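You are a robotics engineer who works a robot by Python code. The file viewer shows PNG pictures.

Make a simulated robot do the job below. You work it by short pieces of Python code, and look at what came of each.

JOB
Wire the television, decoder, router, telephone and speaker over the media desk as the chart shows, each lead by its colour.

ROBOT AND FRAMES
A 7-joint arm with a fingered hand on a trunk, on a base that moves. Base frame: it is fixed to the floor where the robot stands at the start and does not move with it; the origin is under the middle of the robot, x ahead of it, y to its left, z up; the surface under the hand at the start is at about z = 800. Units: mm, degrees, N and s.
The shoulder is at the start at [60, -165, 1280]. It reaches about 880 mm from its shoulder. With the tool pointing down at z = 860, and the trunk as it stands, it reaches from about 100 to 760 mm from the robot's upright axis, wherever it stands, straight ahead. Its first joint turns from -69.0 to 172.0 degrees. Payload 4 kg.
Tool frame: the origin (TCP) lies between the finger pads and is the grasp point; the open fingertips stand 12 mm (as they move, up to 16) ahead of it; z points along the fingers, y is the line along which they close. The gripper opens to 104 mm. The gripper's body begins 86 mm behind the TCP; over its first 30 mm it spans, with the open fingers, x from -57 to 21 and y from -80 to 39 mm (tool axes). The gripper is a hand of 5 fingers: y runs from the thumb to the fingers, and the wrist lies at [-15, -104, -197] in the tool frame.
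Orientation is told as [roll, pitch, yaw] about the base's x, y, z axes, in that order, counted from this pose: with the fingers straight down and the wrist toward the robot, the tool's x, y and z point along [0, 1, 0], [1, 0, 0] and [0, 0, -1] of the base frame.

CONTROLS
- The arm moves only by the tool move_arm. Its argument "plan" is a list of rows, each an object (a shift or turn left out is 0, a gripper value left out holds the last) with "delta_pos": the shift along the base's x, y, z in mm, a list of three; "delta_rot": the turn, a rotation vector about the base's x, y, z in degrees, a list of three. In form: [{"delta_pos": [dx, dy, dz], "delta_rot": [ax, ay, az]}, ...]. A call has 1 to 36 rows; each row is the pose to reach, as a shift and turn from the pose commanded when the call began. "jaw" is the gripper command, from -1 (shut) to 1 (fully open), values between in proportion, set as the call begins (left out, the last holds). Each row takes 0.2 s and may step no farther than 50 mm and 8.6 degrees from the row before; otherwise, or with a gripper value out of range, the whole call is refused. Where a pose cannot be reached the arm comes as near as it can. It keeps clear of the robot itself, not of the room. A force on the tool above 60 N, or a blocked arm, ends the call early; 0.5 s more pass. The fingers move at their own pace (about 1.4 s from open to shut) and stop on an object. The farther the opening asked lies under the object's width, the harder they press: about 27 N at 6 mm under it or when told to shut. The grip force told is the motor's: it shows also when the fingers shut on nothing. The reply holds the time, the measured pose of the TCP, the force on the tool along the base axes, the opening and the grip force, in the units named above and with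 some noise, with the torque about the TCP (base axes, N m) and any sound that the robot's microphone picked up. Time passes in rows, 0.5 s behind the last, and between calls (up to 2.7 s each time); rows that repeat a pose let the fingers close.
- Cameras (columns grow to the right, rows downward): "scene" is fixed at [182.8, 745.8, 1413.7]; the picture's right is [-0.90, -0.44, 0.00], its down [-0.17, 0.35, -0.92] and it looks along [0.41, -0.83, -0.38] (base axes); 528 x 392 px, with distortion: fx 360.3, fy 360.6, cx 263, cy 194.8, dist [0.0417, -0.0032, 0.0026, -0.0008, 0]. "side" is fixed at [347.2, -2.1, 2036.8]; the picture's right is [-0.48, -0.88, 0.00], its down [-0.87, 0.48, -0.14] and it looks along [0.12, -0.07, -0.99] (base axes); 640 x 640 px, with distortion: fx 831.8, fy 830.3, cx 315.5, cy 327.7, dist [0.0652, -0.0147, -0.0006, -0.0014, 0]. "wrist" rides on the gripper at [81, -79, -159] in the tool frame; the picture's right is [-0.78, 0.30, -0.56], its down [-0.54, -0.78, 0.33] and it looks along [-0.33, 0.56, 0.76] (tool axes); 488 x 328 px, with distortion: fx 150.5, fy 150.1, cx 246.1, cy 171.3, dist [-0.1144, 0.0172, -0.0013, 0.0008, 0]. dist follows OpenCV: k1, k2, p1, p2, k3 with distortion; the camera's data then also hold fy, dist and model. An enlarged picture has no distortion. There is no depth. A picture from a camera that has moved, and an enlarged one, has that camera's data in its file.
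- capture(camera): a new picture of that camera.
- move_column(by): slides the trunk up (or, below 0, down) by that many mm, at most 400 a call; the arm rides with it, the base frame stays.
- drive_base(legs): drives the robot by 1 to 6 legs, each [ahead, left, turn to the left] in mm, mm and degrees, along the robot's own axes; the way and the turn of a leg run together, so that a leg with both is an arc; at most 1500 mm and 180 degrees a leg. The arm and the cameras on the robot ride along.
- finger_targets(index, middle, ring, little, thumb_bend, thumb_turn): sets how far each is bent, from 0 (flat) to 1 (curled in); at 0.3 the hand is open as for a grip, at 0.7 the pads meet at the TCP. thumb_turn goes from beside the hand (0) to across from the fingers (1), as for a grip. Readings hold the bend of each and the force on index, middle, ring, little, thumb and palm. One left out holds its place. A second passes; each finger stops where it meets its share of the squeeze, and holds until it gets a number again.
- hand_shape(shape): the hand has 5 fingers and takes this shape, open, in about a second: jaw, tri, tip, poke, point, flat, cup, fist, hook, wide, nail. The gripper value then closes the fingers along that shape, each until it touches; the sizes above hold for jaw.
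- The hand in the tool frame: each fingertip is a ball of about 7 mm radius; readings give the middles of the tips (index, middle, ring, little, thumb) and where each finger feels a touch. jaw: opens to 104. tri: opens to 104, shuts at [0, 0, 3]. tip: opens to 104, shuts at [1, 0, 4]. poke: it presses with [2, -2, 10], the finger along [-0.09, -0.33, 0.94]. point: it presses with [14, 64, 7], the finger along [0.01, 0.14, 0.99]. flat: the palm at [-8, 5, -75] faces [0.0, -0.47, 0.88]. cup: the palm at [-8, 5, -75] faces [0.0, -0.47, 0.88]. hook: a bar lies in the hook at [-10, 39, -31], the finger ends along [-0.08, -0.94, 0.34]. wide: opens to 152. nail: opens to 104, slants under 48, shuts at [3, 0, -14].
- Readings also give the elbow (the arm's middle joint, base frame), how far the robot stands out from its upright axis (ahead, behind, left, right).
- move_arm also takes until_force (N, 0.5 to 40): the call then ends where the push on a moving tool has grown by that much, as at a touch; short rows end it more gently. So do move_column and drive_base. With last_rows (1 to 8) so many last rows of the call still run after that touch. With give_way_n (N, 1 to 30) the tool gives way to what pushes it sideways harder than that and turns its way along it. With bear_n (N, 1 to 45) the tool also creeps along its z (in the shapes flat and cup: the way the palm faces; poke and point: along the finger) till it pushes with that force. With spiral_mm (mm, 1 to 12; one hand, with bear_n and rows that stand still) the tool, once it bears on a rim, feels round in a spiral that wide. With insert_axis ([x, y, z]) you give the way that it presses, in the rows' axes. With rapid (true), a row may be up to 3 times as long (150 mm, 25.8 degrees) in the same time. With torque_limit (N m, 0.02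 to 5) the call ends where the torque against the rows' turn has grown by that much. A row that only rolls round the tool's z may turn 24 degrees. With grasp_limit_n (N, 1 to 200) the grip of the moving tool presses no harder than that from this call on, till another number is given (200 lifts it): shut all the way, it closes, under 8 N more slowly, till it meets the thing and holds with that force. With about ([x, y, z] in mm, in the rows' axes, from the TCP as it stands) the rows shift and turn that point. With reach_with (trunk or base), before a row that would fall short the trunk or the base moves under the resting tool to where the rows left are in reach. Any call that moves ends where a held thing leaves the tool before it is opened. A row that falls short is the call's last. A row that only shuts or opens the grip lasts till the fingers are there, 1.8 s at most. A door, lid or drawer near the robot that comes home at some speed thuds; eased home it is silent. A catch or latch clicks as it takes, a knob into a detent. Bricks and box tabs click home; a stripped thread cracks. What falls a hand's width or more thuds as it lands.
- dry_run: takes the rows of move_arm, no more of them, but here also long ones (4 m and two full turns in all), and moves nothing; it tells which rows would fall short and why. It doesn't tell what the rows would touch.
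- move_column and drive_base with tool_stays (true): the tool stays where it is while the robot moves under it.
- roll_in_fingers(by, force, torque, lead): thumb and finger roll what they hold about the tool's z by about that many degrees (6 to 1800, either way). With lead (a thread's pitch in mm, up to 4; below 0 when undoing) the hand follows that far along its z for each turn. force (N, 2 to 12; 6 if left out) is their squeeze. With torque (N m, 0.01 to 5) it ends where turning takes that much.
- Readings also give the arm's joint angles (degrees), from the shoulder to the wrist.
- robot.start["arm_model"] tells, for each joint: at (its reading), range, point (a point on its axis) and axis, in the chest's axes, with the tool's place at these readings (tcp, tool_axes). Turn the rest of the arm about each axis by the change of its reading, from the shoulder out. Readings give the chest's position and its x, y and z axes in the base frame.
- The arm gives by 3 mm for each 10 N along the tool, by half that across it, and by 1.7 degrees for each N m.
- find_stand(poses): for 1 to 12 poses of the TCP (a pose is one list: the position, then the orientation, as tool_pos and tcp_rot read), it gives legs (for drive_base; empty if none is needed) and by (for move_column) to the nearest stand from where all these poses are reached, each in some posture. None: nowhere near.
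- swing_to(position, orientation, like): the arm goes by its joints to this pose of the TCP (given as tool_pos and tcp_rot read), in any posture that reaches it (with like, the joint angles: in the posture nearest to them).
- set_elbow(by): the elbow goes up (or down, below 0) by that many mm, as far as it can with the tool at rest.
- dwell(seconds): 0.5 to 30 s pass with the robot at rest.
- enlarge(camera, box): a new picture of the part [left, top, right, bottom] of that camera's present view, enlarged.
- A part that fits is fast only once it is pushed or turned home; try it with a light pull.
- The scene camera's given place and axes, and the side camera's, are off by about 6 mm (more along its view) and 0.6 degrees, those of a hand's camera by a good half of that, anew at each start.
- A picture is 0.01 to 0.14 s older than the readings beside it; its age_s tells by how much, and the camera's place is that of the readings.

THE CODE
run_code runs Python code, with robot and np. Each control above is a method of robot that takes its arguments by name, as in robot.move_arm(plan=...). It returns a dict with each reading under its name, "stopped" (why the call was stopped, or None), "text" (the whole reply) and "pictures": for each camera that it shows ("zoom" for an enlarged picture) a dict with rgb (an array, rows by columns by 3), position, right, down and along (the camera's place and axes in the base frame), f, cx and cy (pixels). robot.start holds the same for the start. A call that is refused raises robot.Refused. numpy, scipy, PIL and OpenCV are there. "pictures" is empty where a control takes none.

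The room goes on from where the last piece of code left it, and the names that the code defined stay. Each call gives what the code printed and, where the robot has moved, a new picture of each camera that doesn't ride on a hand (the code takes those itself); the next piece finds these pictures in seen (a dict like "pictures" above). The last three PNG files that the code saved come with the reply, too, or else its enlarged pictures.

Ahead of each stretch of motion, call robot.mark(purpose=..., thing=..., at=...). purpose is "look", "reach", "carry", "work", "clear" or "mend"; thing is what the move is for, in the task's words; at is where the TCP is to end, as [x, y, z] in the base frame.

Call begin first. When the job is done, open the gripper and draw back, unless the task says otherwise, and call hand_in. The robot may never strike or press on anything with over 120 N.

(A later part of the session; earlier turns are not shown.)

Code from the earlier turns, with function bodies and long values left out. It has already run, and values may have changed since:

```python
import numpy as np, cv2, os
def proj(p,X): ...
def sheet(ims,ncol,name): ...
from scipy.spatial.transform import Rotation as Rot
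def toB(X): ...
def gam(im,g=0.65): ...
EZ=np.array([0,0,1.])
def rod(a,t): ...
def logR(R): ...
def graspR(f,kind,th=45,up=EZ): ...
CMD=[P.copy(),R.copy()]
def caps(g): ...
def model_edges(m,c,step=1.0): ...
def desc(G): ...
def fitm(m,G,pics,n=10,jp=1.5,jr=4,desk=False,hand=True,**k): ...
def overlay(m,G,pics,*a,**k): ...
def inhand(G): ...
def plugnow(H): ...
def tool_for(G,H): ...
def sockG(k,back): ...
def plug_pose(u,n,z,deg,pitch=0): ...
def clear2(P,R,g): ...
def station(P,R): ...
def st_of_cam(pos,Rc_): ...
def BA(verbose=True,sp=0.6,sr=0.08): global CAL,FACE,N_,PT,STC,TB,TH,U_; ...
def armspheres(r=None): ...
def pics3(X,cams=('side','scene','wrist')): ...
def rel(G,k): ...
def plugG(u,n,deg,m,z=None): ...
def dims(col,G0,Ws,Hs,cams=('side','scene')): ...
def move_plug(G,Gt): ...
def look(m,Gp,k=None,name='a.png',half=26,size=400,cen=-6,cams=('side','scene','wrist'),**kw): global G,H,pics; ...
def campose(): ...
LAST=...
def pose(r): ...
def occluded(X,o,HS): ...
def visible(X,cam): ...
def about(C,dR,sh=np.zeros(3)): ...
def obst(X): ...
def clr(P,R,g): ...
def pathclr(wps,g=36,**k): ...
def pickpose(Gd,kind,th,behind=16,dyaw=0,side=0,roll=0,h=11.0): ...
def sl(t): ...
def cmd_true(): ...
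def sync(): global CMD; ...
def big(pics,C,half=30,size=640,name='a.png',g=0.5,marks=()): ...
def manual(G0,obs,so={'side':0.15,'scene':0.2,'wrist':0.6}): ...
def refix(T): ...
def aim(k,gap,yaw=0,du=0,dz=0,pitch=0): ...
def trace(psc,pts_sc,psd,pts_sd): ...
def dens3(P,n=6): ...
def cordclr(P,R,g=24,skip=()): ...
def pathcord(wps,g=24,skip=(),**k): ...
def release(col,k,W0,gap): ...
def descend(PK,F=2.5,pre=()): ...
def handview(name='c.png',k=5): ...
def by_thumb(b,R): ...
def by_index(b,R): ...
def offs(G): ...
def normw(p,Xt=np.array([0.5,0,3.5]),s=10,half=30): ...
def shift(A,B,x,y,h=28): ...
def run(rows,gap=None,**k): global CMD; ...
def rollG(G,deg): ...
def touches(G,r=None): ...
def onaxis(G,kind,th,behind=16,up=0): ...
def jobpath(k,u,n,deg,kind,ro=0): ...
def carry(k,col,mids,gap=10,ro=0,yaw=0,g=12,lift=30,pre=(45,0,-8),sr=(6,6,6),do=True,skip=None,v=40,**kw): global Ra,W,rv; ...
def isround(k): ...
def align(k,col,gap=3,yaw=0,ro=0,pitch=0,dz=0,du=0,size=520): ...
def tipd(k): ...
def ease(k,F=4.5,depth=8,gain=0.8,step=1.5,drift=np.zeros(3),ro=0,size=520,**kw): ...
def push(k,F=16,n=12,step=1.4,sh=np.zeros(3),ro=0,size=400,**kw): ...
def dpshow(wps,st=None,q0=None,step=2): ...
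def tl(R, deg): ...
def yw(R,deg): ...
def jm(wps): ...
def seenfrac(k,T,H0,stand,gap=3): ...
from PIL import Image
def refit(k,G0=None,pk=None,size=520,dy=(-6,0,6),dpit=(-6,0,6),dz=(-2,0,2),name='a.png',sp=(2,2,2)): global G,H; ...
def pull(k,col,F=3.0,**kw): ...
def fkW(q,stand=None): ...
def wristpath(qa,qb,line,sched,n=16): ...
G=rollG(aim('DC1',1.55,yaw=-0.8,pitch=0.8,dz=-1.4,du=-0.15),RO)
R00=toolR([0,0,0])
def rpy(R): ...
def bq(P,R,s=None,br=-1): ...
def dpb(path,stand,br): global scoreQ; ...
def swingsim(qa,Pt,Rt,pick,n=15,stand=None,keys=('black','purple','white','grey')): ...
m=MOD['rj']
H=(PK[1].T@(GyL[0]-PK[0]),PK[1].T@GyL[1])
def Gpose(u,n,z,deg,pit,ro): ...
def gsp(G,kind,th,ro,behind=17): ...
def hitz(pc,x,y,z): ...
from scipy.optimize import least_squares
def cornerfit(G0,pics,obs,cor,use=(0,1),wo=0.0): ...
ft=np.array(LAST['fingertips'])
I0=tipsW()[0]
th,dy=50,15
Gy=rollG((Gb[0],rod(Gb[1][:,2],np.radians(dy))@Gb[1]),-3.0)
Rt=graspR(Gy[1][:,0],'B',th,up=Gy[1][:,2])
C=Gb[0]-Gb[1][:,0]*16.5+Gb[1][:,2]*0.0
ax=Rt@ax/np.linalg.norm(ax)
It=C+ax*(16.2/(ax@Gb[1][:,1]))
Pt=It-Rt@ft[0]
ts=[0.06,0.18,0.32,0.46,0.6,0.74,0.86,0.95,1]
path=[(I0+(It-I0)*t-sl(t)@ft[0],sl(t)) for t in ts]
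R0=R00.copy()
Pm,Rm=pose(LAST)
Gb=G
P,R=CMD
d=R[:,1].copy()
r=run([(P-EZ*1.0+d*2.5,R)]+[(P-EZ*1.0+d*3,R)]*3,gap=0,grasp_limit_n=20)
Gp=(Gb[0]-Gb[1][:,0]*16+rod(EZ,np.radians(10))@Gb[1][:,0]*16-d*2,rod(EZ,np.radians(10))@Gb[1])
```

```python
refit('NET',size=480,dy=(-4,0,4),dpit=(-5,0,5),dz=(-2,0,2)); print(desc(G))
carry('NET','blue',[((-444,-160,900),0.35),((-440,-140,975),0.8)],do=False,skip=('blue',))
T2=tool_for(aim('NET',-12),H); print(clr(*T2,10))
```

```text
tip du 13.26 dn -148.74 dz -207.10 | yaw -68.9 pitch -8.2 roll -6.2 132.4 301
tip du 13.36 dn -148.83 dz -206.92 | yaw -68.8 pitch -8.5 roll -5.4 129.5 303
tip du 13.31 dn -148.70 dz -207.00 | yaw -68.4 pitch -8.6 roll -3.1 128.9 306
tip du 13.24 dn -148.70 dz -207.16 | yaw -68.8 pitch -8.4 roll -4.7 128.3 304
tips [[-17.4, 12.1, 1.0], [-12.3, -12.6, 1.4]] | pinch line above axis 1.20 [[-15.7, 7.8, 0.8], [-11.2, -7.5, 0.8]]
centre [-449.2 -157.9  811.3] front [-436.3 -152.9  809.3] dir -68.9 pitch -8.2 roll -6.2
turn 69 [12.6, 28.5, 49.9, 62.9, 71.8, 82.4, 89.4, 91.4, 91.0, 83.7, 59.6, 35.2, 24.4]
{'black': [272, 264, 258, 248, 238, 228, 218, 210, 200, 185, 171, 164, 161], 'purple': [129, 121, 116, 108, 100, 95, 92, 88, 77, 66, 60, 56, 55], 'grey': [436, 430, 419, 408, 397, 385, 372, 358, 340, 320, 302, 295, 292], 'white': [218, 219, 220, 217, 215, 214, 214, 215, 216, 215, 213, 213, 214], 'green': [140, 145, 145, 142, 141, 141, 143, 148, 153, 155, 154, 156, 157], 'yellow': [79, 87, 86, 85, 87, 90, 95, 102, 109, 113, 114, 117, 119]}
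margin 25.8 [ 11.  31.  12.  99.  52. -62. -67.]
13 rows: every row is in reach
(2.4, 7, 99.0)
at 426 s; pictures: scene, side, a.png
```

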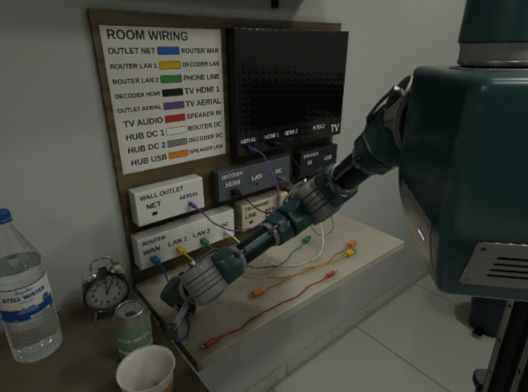

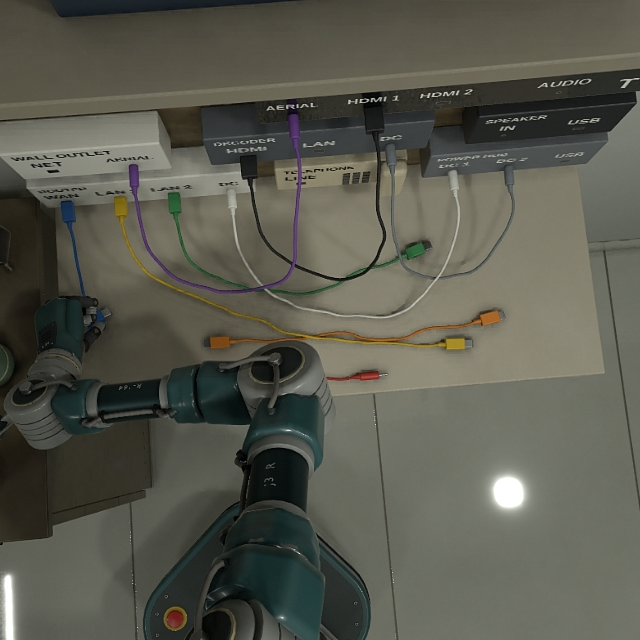

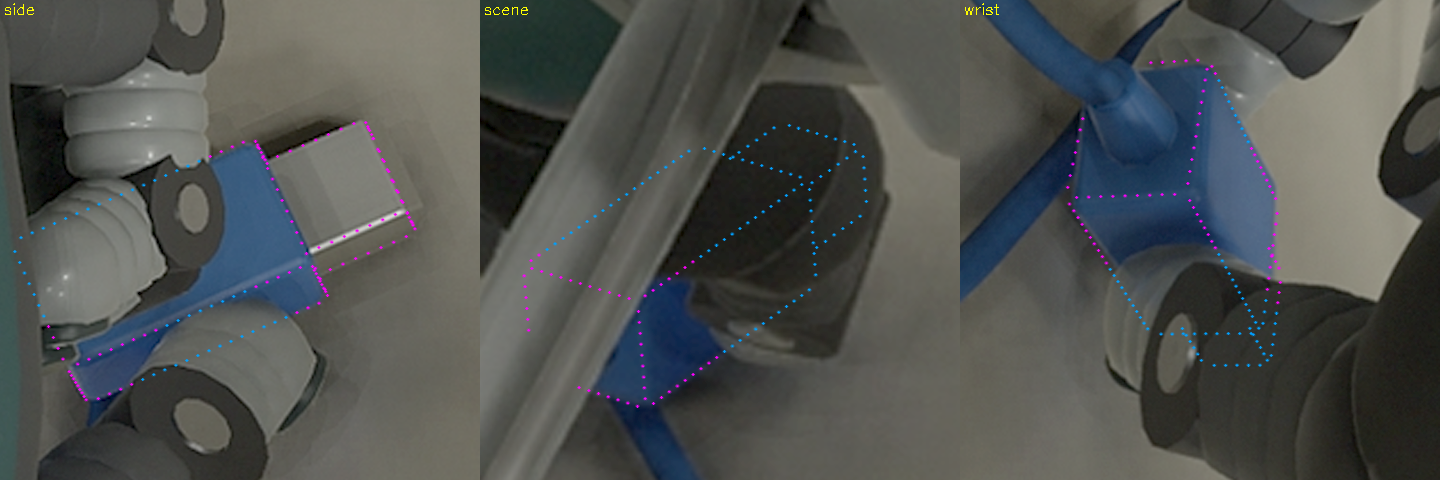

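```python
carry('NET','blue',[((-444,-160,900),0.35),((-440,-140,975),0.8)],gap=12,skip=('blue',),v=28,sr=(8,8,10))
```

```text
turn 69 [11.6, 23.3, 44.6, 61.7, 70.2, 81.4, 89.4, 91.3, 91.9, 85.5, 73.4, 52.3, 34.2, 26.4]
{'black': [274, 266, 259, 250, 239, 229, 219, 210, 201, 190, 178, 169, 164, 162], 'purple': [131, 122, 118, 109, 101, 95, 92, 88, 78, 68, 63, 59, 56, 55], 'grey': [437, 431, 421, 410, 398, 387, 373, 358, 340, 325, 310, 299, 294, 292], 'white': [217, 218, 220, 218, 215, 214, 214, 215, 216, 216, 214, 213, 213, 214], 'green': [139, 144, 146, 143, 141, 141, 143, 148, 153, 155, 154, 155, 156, 157], 'yellow': [78, 85, 86, 85, 87, 90, 95, 102, 109, 112, 113, 115, 118, 119]}
margin 25.8 [ 12.  28.  15.  99.  51. -65. -69.]
14 rows: every row is in reach
   (off by [-1.37  3.27 -0.22] 0.3 deg)
t 429.6 stop: None | B [-438.7  -36.6 1017.8] F(u,n,z) [ 1. -1.  0.] gap 8.1 grip 19.9 q [60, 76, -81, 100, 51, -16, -12] elb [ -33. -265. 1276.]
   > touch: [[1.7, 9.4, 3.5], -, -, -, [-4.1, -5.7, 2.8]]
   > joints allow a turn about the tool's z of: [0.0, 0.0]
[19.8, 0.0, 0.1, 0.0, 19.8, 0.0]
tip du -4.18 dn -8.46 dz 2.00 | yaw 7.4 pitch 1.4 roll -7.6 {'sd': array([0.43, 0.36, 0.38, 1.24, 0.53, 0.98]), 'inl': 72.6, 'n': 176, 'off': [[0.0, -0.0], [0.0, 0.0], [0.4, -0.2]], 'next': [72.1, 71.8, 71.8]}
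tips [[-15.4, 11.2, 1.2], [-11.4, -11.6, -0.4]] | pinch line above axis 0.41 [[-15.4, 9.2, 0.8], [-12.2, -6.6, -0.0]]
at 430 s; pictures: scene, side, a.png
```

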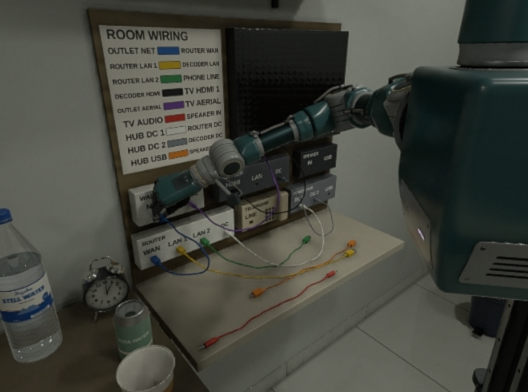

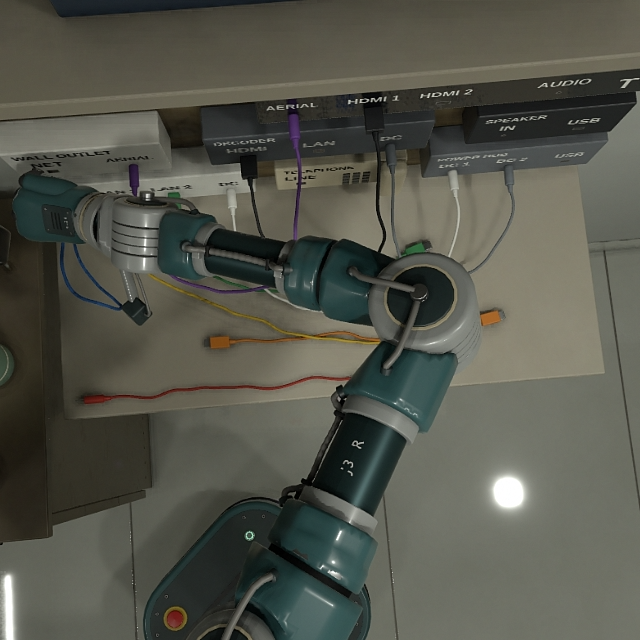

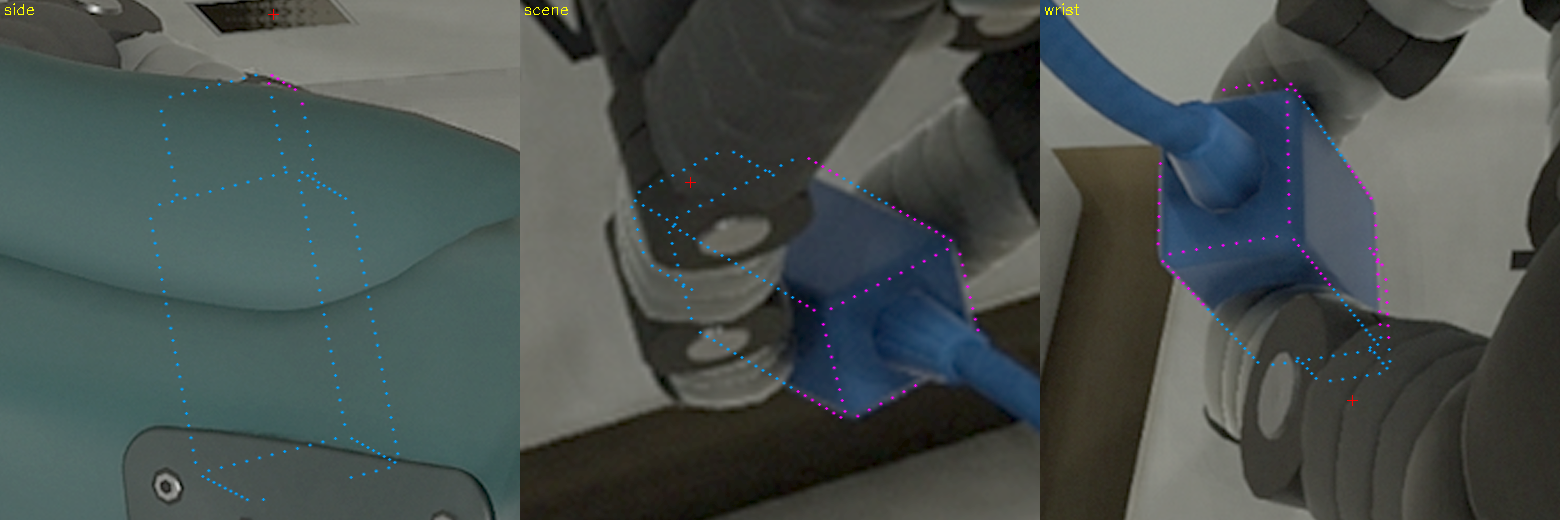

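```python
def big(pics,G,half=24,size=800,cen=-16):
    global CROP; CROP=[]; ims=[]
    for p in pics:
        C=G[0]+G[1][:,0]*cen; ppm=p['f']/((C-p['position'])@p['along']); k=size/2/half/ppm; c0=proj(p,C); CROP.append((k,c0,size))
        ims.append(gam(cv2.warpAffine(p['rgb'],np.array([[k,0,size/2-c0[0]*k],[0,k,size/2-c0[1]*k]]),(size,size),flags=cv2.INTER_CUBIC),0.5))
    return ims
pics=pics3(G[0]-G[1][:,0]*10,('scene','wrist'))
ims=big(pics,G); Image.fromarray(ims[0]).save('a.png'); Image.fromarray(ims[1]).save('b.png')
```

```text
at 430 s; pictures: a.png, b.png
```

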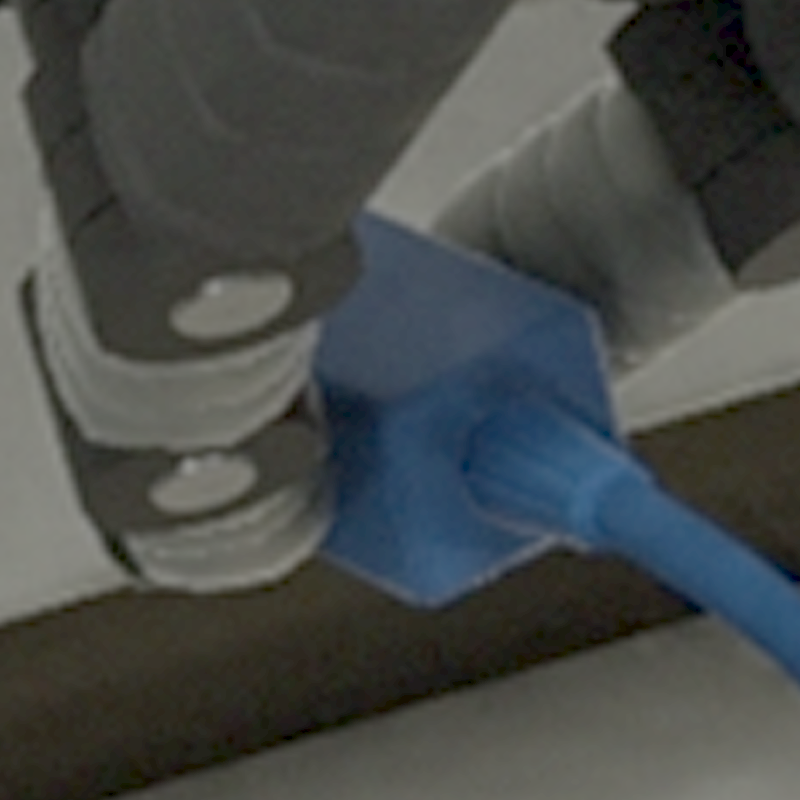

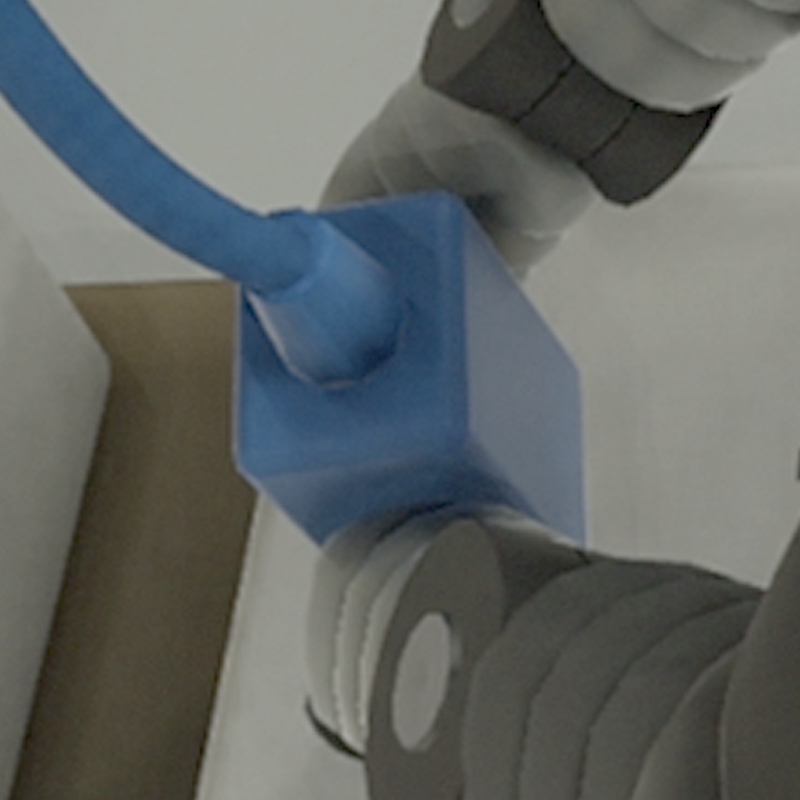

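```python
def cfit(G0,pics,obs,edges,mm,wo=0.6):
    Lb,Wb,Hb=mm['L'],mm['W'],mm['H']
    C=lambda k: np.array([0 if k[0]=='f' else -Lb,(Wb/2 if k[2]=='l' else -Wb/2),(Hb/2 if k[1]=='t' else -Hb/2)])
    iw=[p['cam']=='wrist' for p in pics]
    def px(i,X): k,c0,size=CROP[i]; return (proj(pics[i],X)-c0)*k+size/2
    def f(x):
        P=G0[0]+x[:3]; R=Rot.from_rotvec(x[3:6]).as_matrix()@G0[1]; e=[]
        for i in range(len(pics)):
            o=x[6:9] if iw[i] else 0
            for k,xy in obs[i].items(): e+=list((px(i,P+R@C(k)+o)-xy)/5)
            for k1,k2,xy in edges[i]:
                a,b=px(i,P+R@C(k1)+o),px(i,P+R@C(k2)+o); t=(b-a)/np.linalg.norm(b-a); v=np.array(xy)-a; e.append((t[0]*v[1]-t[1]*v[0])/3)
        return np.r_[e,x[6:9]/wo]
    o=least_squares(f,np.zeros(9)); x=o.x; print(np.round(o.fun,1)); return (G0[0]+x[:3],Rot.from_rotvec(x[3:6]).as_matrix()@G0[1])
for p in pics: p.pop('off',None)
obs=[{'btr':(590,304),'btl':(392,400),'bbl':(425,613)},{'btl':(458,187),'btr':(468,440),'bbr':(233,475),'ftl':(579,367)}]
edges=[[('btr','ftr',(365,208)),('bbl','fbl',(322,552)),('btr','bbr',(622,432)),('bbl','bbr',(555,540))],[('bbr','fbr',(322,546)),('ftl','ftr',(587,545)),('bbl','bbr',(234,300)),('bbl','btl',(320,210))]]
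G1=cfit(G,pics,obs,edges,m); print(rel(G1,'NET')); 
G2,info=fitm(m,G1,pics,n=4,jp=0.3,jr=1,sr=(2,2,2),sp=(1,1,1),so={'side':0.15,'scene':0.2,'wrist':0.5}); print(rel(G2,'NET'),info)
overlay(m,G2,pics,'a.png',half=26,size=600,cen=-10,marks=[PT['NET']]); print(offs(G2),touches(G2))
```

```text
[ 1.9 -0.2 -2.2  3.6 -0.5 -1.7 -1.3  2.2  1.8  2.  -1.  -0.2 -2.5  2.4  1.1  0.2  0.1 -2.  -1.9 -0.6  3.2  2.   0.3  0.   0.8]
tip du -6.68 dn -8.00 dz 0.80 | yaw 11.7 pitch -0.7 roll -5.4
tip du -6.65 dn -7.71 dz 1.04 | yaw 11.2 pitch -0.3 roll -5.3 {'sd': array([0.47, 0.39, 0.34, 1.19, 0.44, 0.71]), 'inl': 73.1, 'n': 161, 'off': [[-0.0, 0.0], [0.2, 0.1]], 'next': [72.9, 72.2, 72.1]}
tips [[-15.8, 10.7, 0.8], [-13.4, -12.3, 0.2]] | pinch line above axis 0.54 [[-15.9, 8.8, 0.5], [-13.8, -7.3, 0.4]]
at 430 s; pictures: a.png
```

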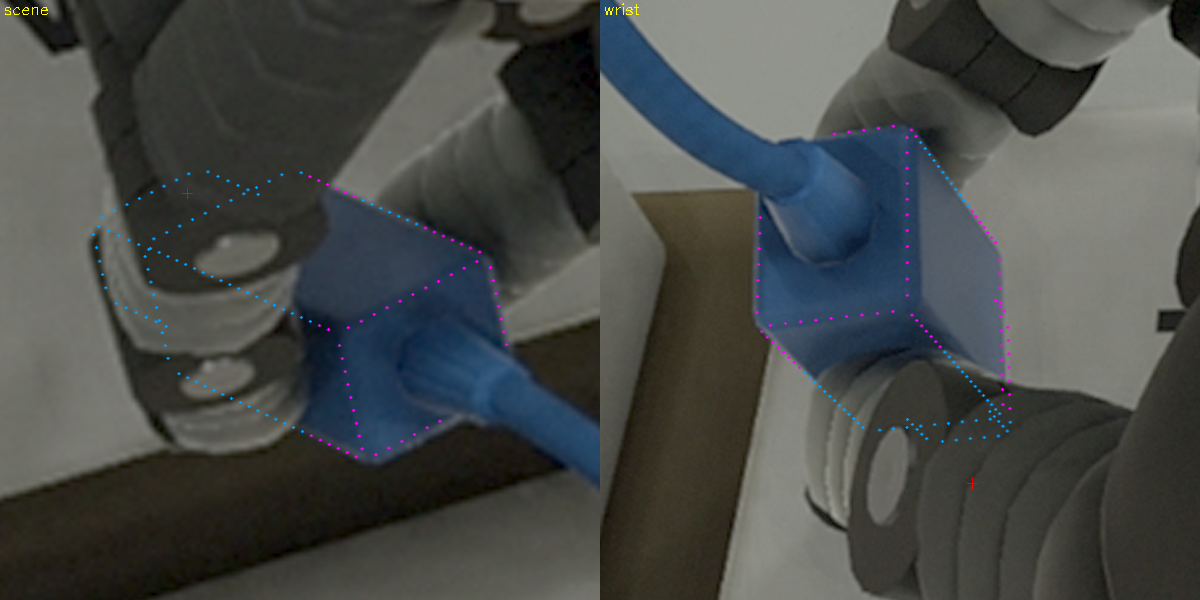

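```python
G=G2; H=inhand(G)
for yaw,pit in ((0,0),(2,0),(0,3),(2,3)):
    T2=tool_for(aim('NET',-12,yaw=yaw,pitch=pit),H); C=caps(9); X=toB(T2[0]+C[:,:3]@T2[1].T); d=-X[:,1]-C[:,3]
    print(yaw,pit,[(i,round(d[6*i:6*i+6].min(),1),round(X[6*i+d[6*i:6*i+6].argmin(),2])) for i in (2,3,4,5,6,7,8,9,11)],bq(*T2)[0])
print(LAST['fingertips'],LAST['bend'])
P,R=pose(LAST); print('theta',np.degrees(np.arccos(R[:,2]@G[1][:,0])))
```

```text
0 0 [(2, np.float64(4.2), 1014), (3, np.float64(16.6), 1054), (4, np.float64(17.1), 1054), (5, np.float64(8.3), 1068), (6, np.float64(8.8), 1068), (7, np.float64(2.8), 1082), (8, np.float64(3.8), 1082), (9, np.float64(22.6), 1118), (11, np.float64(8.9), 1010)] 45
2 0 [(2, np.float64(4.6), 1014), (3, np.float64(17.4), 1054), (4, np.float64(17.9), 1054), (5, np.float64(8.7), 1068), (6, np.float64(9.2), 1068), (7, np.float64(2.8), 1082), (8, np.float64(3.8), 1082), (9, np.float64(22.4), 1118), (11, np.float64(8.4), 1010)] 46
0 3 [(2, np.float64(4.2), 1013), (3, np.float64(18.6), 1052), (4, np.float64(19.1), 1052), (5, np.float64(11.0), 1066), (6, np.float64(11.5), 1066), (7, np.float64(6.3), 1081), (8, np.float64(7.3), 1081), (9, np.float64(27.9), 1115), (11, np.float64(8.6), 1009)] 45
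2 3 [(2, np.float64(4.6), 1013), (3, np.float64(19.4), 1052), (4, np.float64(19.7), 1042), (5, np.float64(11.5), 1066), (6, np.float64(12.0), 1066), (7, np.float64(6.3), 1081), (8, np.float64(7.3), 1081), (9, np.float64(27.8), 1115), (11, np.float64(8.1), 1009)] 45
[[1.9, 11.4, 3.6], [-8.0, -2.6, -59.2], [-25.4, -3.7, -66.1], [-36.9, -6.0, -71.0], [-5.7, -10.5, 2.5]] [0.65, 1.0, 1.0, 1.0, 0.67, 1.0]
theta 52.81463813047114
at 430 s; pictures: none, as the robot has not moved
```

```python
align('NET','blue',3.5,yaw=0.5,size=600)
```

```text
(off by [0.52 1.89 1.49] 0.5 deg)
t 431.7 stop: None | B [-435.5  -34.5 1018.2] F(u,n,z) [-0.1 -0.6 -0.2] gap 8.1 grip 19.9 q [41, 75, -62, 104, 18, -22, 23] elb [ -23. -280. 1250.]
   > touch: [[1.7, 9.1, 3.5], -, -, -, [-3.7, -6.0, 2.8]]
   > joints allow a turn about the tool's z of: [350.0, 0.0]
tip du 1.07 dn -6.09 dz 0.97 | yaw 0.8 pitch -0.9 roll -1.3 {'sd': array([0.57, 0.32, 0.33, 1.05, 0.35, 0.51]), 'inl': 90.3, 'n': 181, 'off': [[0.0, 0.0], [0.0, 0.1], [0.6, 0.0]], 'next': [89.8, 89.7, 89.6]}
tips [[-14.6, 10.0, 1.5], [-12.2, -13.1, 0.3]] | pinch line above axis 0.95 [[-14.8, 7.7, 1.0], [-13.0, -8.2, 0.2]]
at 432 s; pictures: scene, side, a.png
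```

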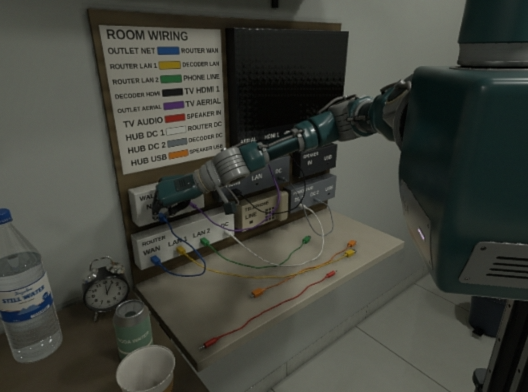

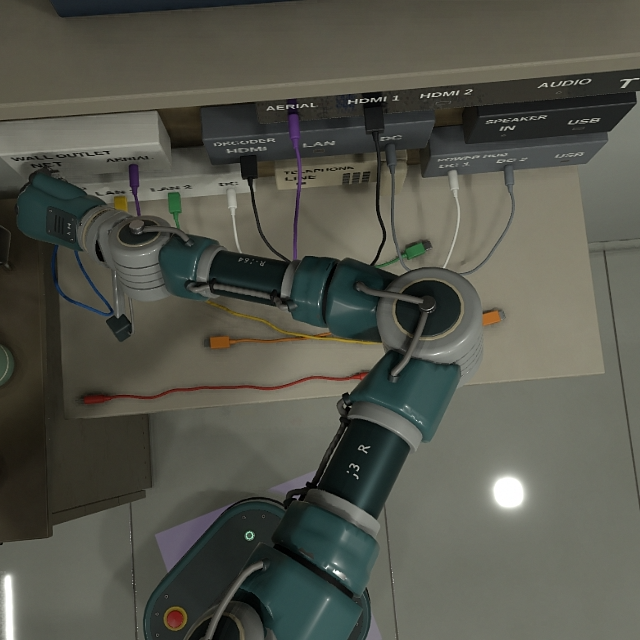

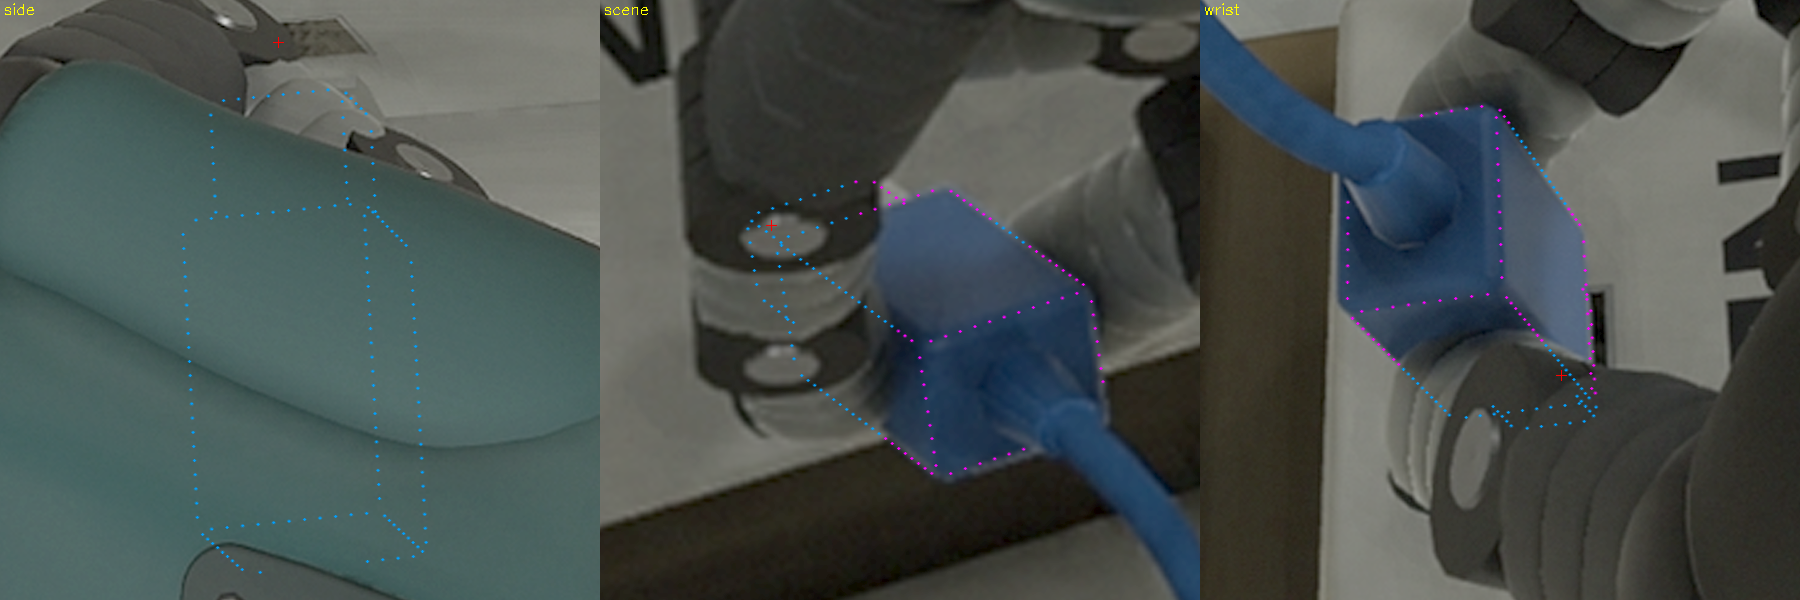

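```python
ease('NET',F=4.5,depth=8,size=560)
```

```text
(resynced, off by 8.0 mm 0.5 deg)
t 433.7 stop: stopped in row 8: the force on the tool changed by as much as was asked; the commanded pose now lies on the row's line, as far along as the tool got | B [-436.7  -29.4 1015.6] F(u,n,z) [-0.1 -0.7  0.4] gap 8.2 grip 19.9 q [42, 75, -63, 102, 20, -21, 22] elb [ -25. -276. 1250.]
   > touch: [[0.8, 9.1, 3.6], -, -, -, [-4.6, -6.3, 3.5]]
   > joints allow a turn about the tool's z of: [350.0, 0.0]
   > stopped in row 8: the force on the tool changed by as much as was asked; the commanded pose now lies on the row's line, as far along as the tool got
[20.0, 0.0, 0.0, 0.0, 19.4, 0.0]
tip du -0.75 dn -0.21 dz 0.18 | yaw 2.2 pitch 1.2 roll -3.8 {'sd': array([0.63, 0.32, 0.37, 0.95, 0.35, 0.55]), 'inl': 89.3, 'n': 202, 'off': [[0.0, 0.0], [0.0, 0.0], [0.2, -0.0]], 'next': [89.1, 87.8, 86.7]}
tips [[-15.0, 10.0, 1.1], [-13.2, -13.2, -0.4]] | pinch line above axis 0.45 [[-14.5, 7.5, 0.9], [-12.9, -8.6, -1.2]]
at 434 s; pictures: scene, side, a.png
```

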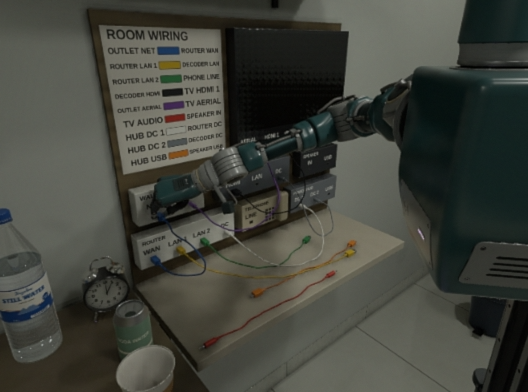

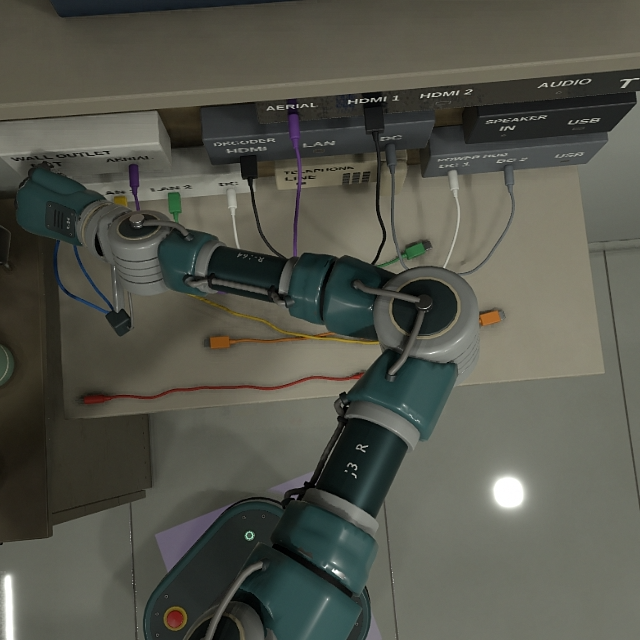

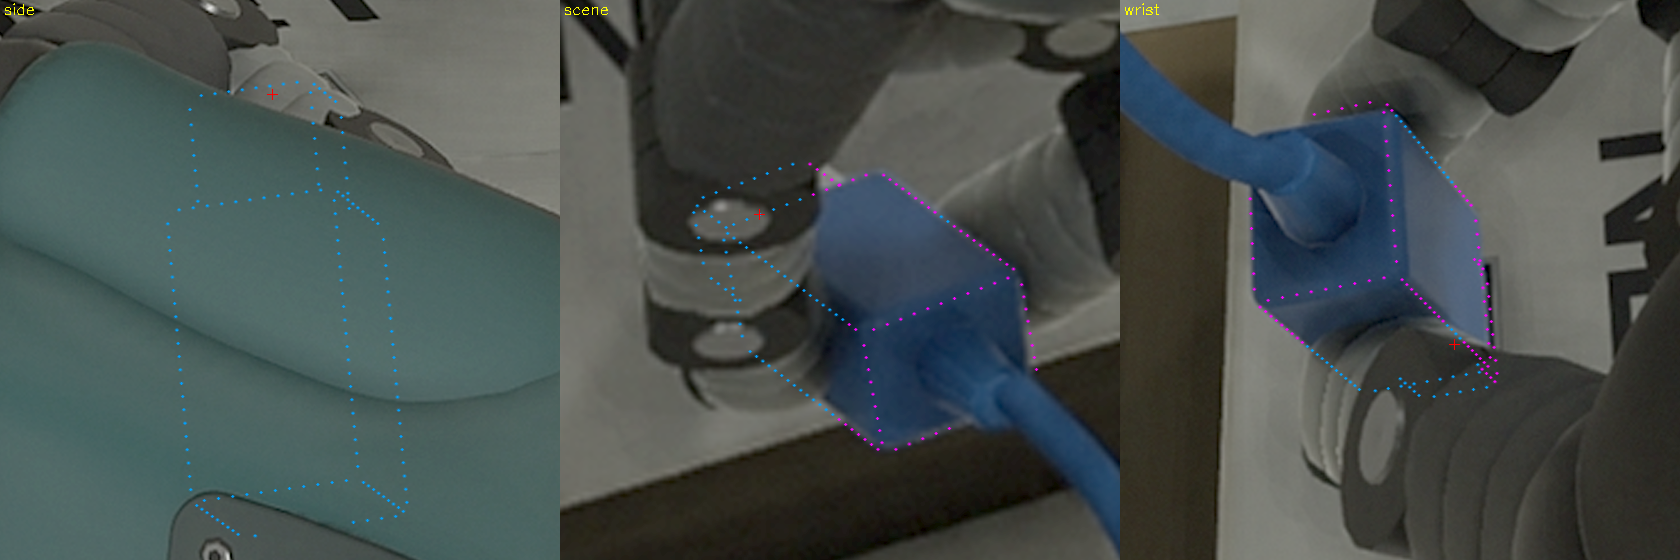

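```python
pics=pics3(G[0]-G[1][:,0]*6,('side','scene','wrist'))
ims=big(pics,G,cen=-8,half=24)
for i,p in enumerate(pics):
    k,c0,size=CROP[i]
    for w,h in ((15.7,12),):
        for a,b in ((-1,-1),(-1,1),(1,1),(1,-1)):
            t=(proj(p,PT['NET']+U_*a*w/2+EZ*b*h/2)-c0)*k+size/2; cv2.drawMarker(ims[i],(int(round(t[0])),int(round(t[1]))),(255,0,0),cv2.MARKER_CROSS,8,1)
for im,nm in zip(ims,'abc'): Image.fromarray(im).save(nm+'.png')
print(toB(CMD[0]),toB(pose(LAST)[0]))
```

```text
[-436.87  -29.39 1015.93] [-436.67  -29.39 1015.6 ]
at 434 s; pictures: a.png, b.png, c.png
```

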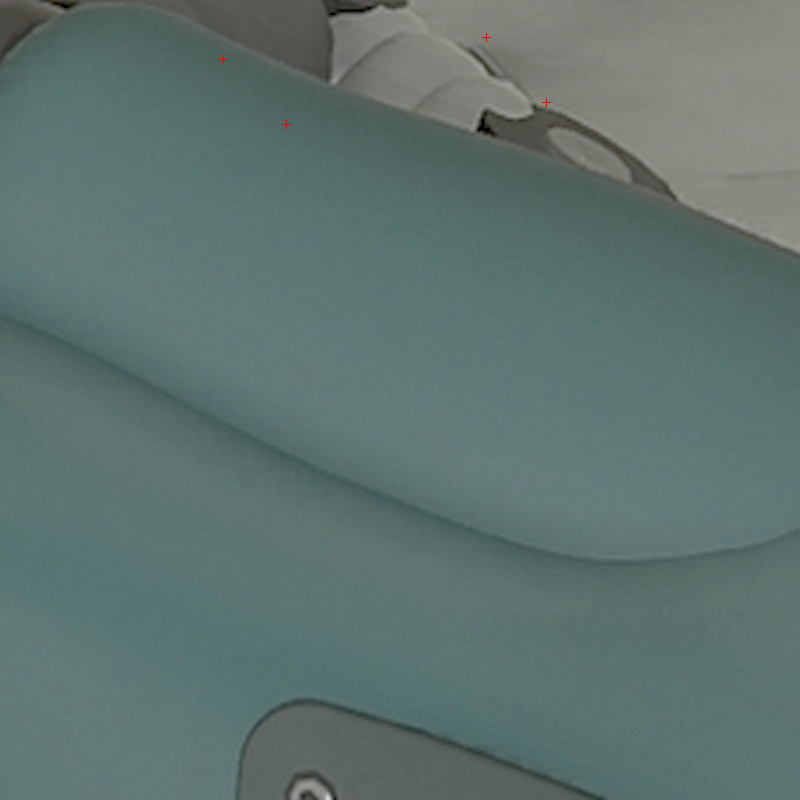

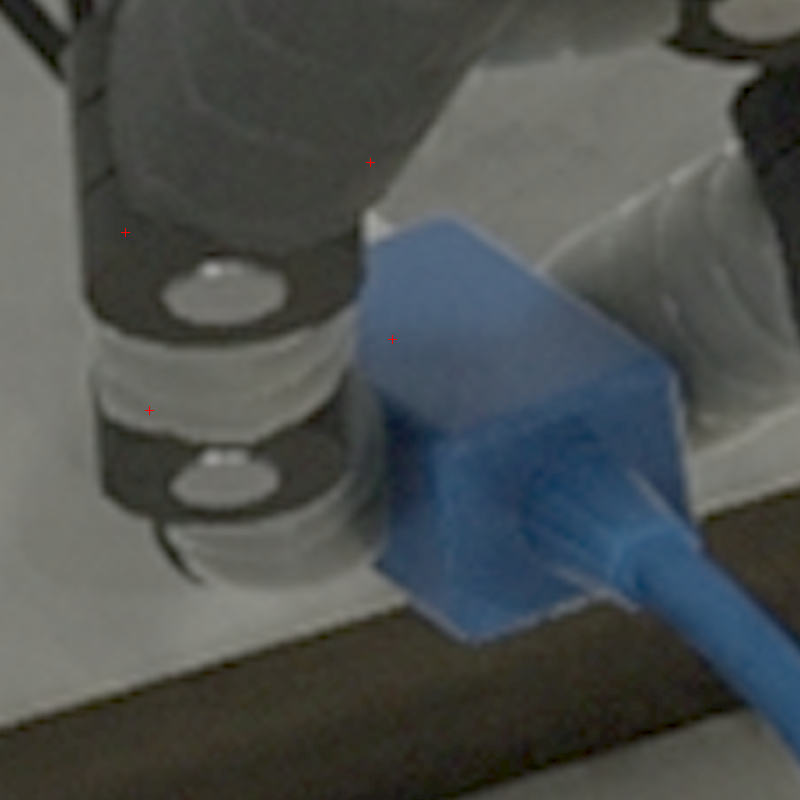

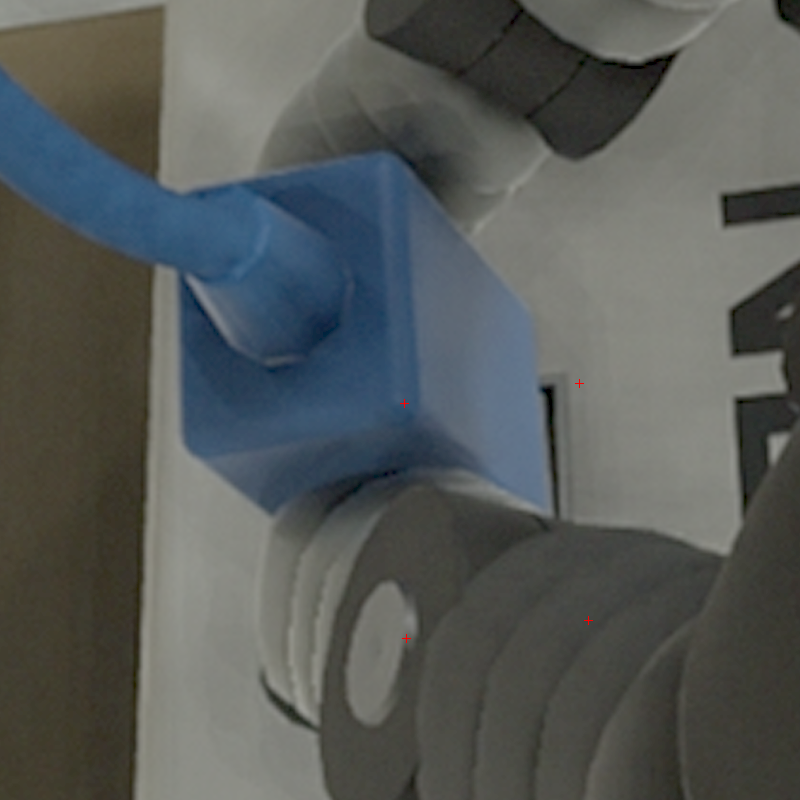

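```python
pk=pics[1:]; CROP=CROP[1:]
def cfit2(G0,pics,edges,mm,off,wo=0.4):
    iw=[p['cam']=='wrist' for p in pics]
    def px(i,X): k,c0,size=CROP[i]; return (proj(pics[i],X)-c0)*k+size/2
    def f(x):
        Lb,Wb,Hb=mm['L']+x[9],mm['W']+x[10],mm['H']+x[11]
        C=lambda k: np.array([0 if k[0]=='f' else -Lb,(Wb/2 if k[2]=='l' else -Wb/2),(Hb/2 if k[1]=='t' else -Hb/2)])
        P=G0[0]+x[:3]; R=Rot.from_rotvec(x[3:6]).as_matrix()@G0[1]; e=[]
        for i in range(len(pics)):
            o=x[6:9]+off if iw[i] else 0
            for k1,k2,*xys in edges[i]:
              for xy in xys:
                a,b=px(i,P+R@C(k1)+o),px(i,P+R@C(k2)+o); t=(b-a)/np.linalg.norm(b-a); v=np.array(xy)-a; e.append((t[0]*v[1]-t[1]*v[0])/3)
        return np.r_[e,x[6:9]/wo,x[9:]/0.4]
    o=least_squares(f,np.zeros(12)); x=o.x; print(np.round(o.fun,1),x[9:].round(2)); return (G0[0]+x[:3],Rot.from_rotvec(x[3:6]).as_matrix()@G0[1])
edges=[[('ftl','ftr',(368,243),(435,214)),('ftr','btr',(458,217),(660,362)),('btr','bbr',(676,385),(692,500)),('bbl','bbr',(485,642),(590,598)),('fbl','bbl',(378,570),(460,636))],
       [('bbl','btl',(190,191),(380,151)),('btl','ftl',(402,159),(528,301)),('ftl','ftr',(535,330),(547,500)),('bbl','bbr',(179,280),(183,435)),('bbr','fbr',(192,454),(272,512))]]
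for off in (np.zeros(3),-U_*1.2): G1=cfit2(G,pk,edges,m,off); print(rel(G1,'NET'))
```

```text
[ 0.9 -0.6 -0.2  0.3  0.1  0.4  0.7 -0.7 -1.1  0.2  1.1  0.1 -0.9 -0.5 -0.   1.   0.4  0.6  0.1 -0.8 -0.   0.4 -0.5 -0.9 -2.5 -0.2] [-0.36 -0.99 -0.1 ]
tip du -0.42 dn -0.84 dz 0.99 | yaw 3.1 pitch 1.7 roll -2.5
[ 1.1 -0.5 -0.   0.5  0.2  0.4  0.6 -0.8 -1.2  0.   1.  -0.  -1.  -0.4 -0.3  0.7  0.4  0.5  0.3 -0.5 -0.1  0.1 -0.1 -0.9 -2.4 -0.1] [-0.37 -0.95 -0.02]
tip du 0.06 dn 0.39 dz 0.41 | yaw 3.1 pitch 1.8 roll -2.4
at 434 s; pictures: none, as the robot has not moved
```

```python
ims=big(pk,G,cen=-8,half=24)
for i,p in enumerate(pk):
    k,c0,size=CROP[i]; o=-U_*1.2 if i else 0
    Xl,T,S=model_edges(m,G1[1].T@(p['position']-G1[0]),0.8); X=G1[0]+Xl@G1[1].T+o
    for t in (proj(p,X)-c0)*k+size/2: cv2.circle(ims[i],(int(t[0]),int(t[1])),1,(255,0,255),-1)
    for a,b in ((-1,-1),(-1,1),(1,1),(1,-1)):
        t=(proj(p,PT['NET']+U_*a*6.15+EZ*b*4.3+o)-c0)*k+size/2; cv2.drawMarker(ims[i],(int(round(t[0])),int(round(t[1]))),(255,0,0),cv2.MARKER_CROSS,8,1)
sheet(ims,2,'a.png'); print(toB(pk[1]['position']))
```

```text
[-365.11 -200.74 1069.68]
at 434 s; pictures: a.png
```

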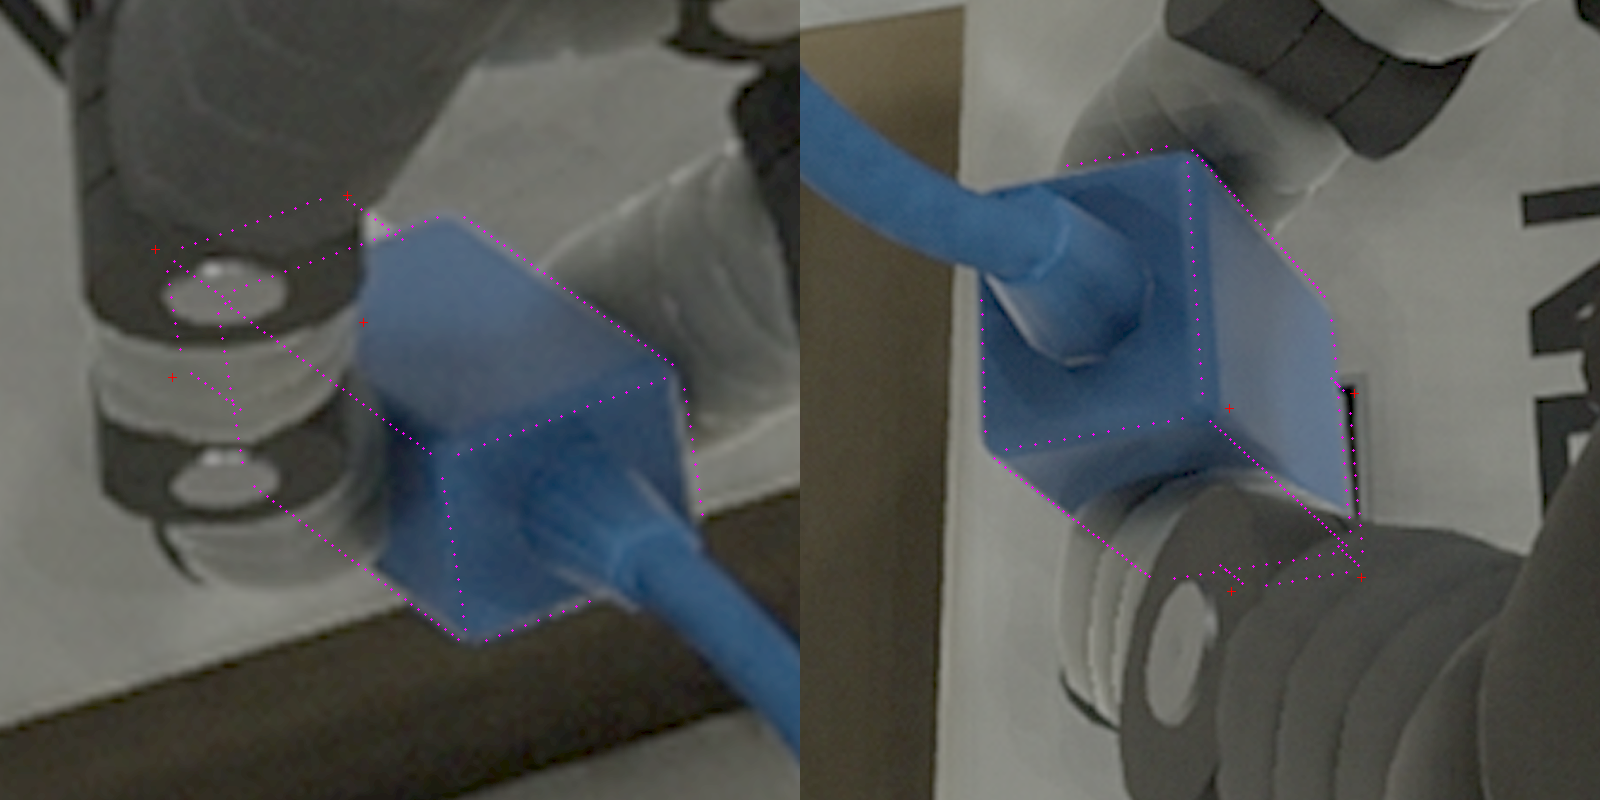

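```python
P,R=CMD; sh=EZ*1.9+U_*0.4
rows=[(P+sh*0.8-N_*0.3,R),(P+sh+N_*0.6,R)]+[(P+sh+N_*(0.6+1.3*i),R) for i in range(1,8)]
r=run(rows,until_force=5); print(r['finger forces'])
look(m,plugnow(H),'NET','a.png',sr=(4,4,4),sp=(2.5,1.5,1.5),size=560); print(offs(G),touches(G))
```

```text
(resynced, off by 4.5 mm 0.3 deg)
t 436.5 stop: stopped in row 9: the force on the tool changed by as much as was asked; the commanded pose now lies on the row's line, as far along as the tool got | B [-438.9  -23.5 1017.8] F(u,n,z) [-1.8 -2.  -1.1] gap 7.8 grip 19.9 q [44, 74, -64, 101, 22, -20, 20] elb [ -23. -273. 1250.]
   > touch: [[2.8, 8.7, 4.0], -, -, -, [-4.2, -7.6, 2.9]]
   > joints allow a turn about the tool's z of: [350.0, 0.0]
   > stopped in row 9: the force on the tool changed by as much as was asked; the commanded pose now lies on the row's line, as far along as the tool got
[21.2, 0.0, 0.0, 0.0, 19.9, 0.1]
tip du -1.73 dn 7.07 dz 1.24 | yaw 5.9 pitch 1.0 roll -2.6 {'sd': array([0.61, 0.46, 0.4 , 1.26, 0.53, 0.95]), 'inl': 67.4, 'n': 183, 'off': [[0.0, 0.0], [0.0, 0.0], [0.2, 0.3]], 'next': [67.3, 62.1, 59.8]}
tips [[-15.9, 14.6, 1.1], [-16.3, -11.0, -0.3]] | pinch line above axis 0.32 [[-16.6, 11.0, 0.4], [-15.6, -6.8, 0.0]]
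at 437 s; pictures: scene, side, a.png
```

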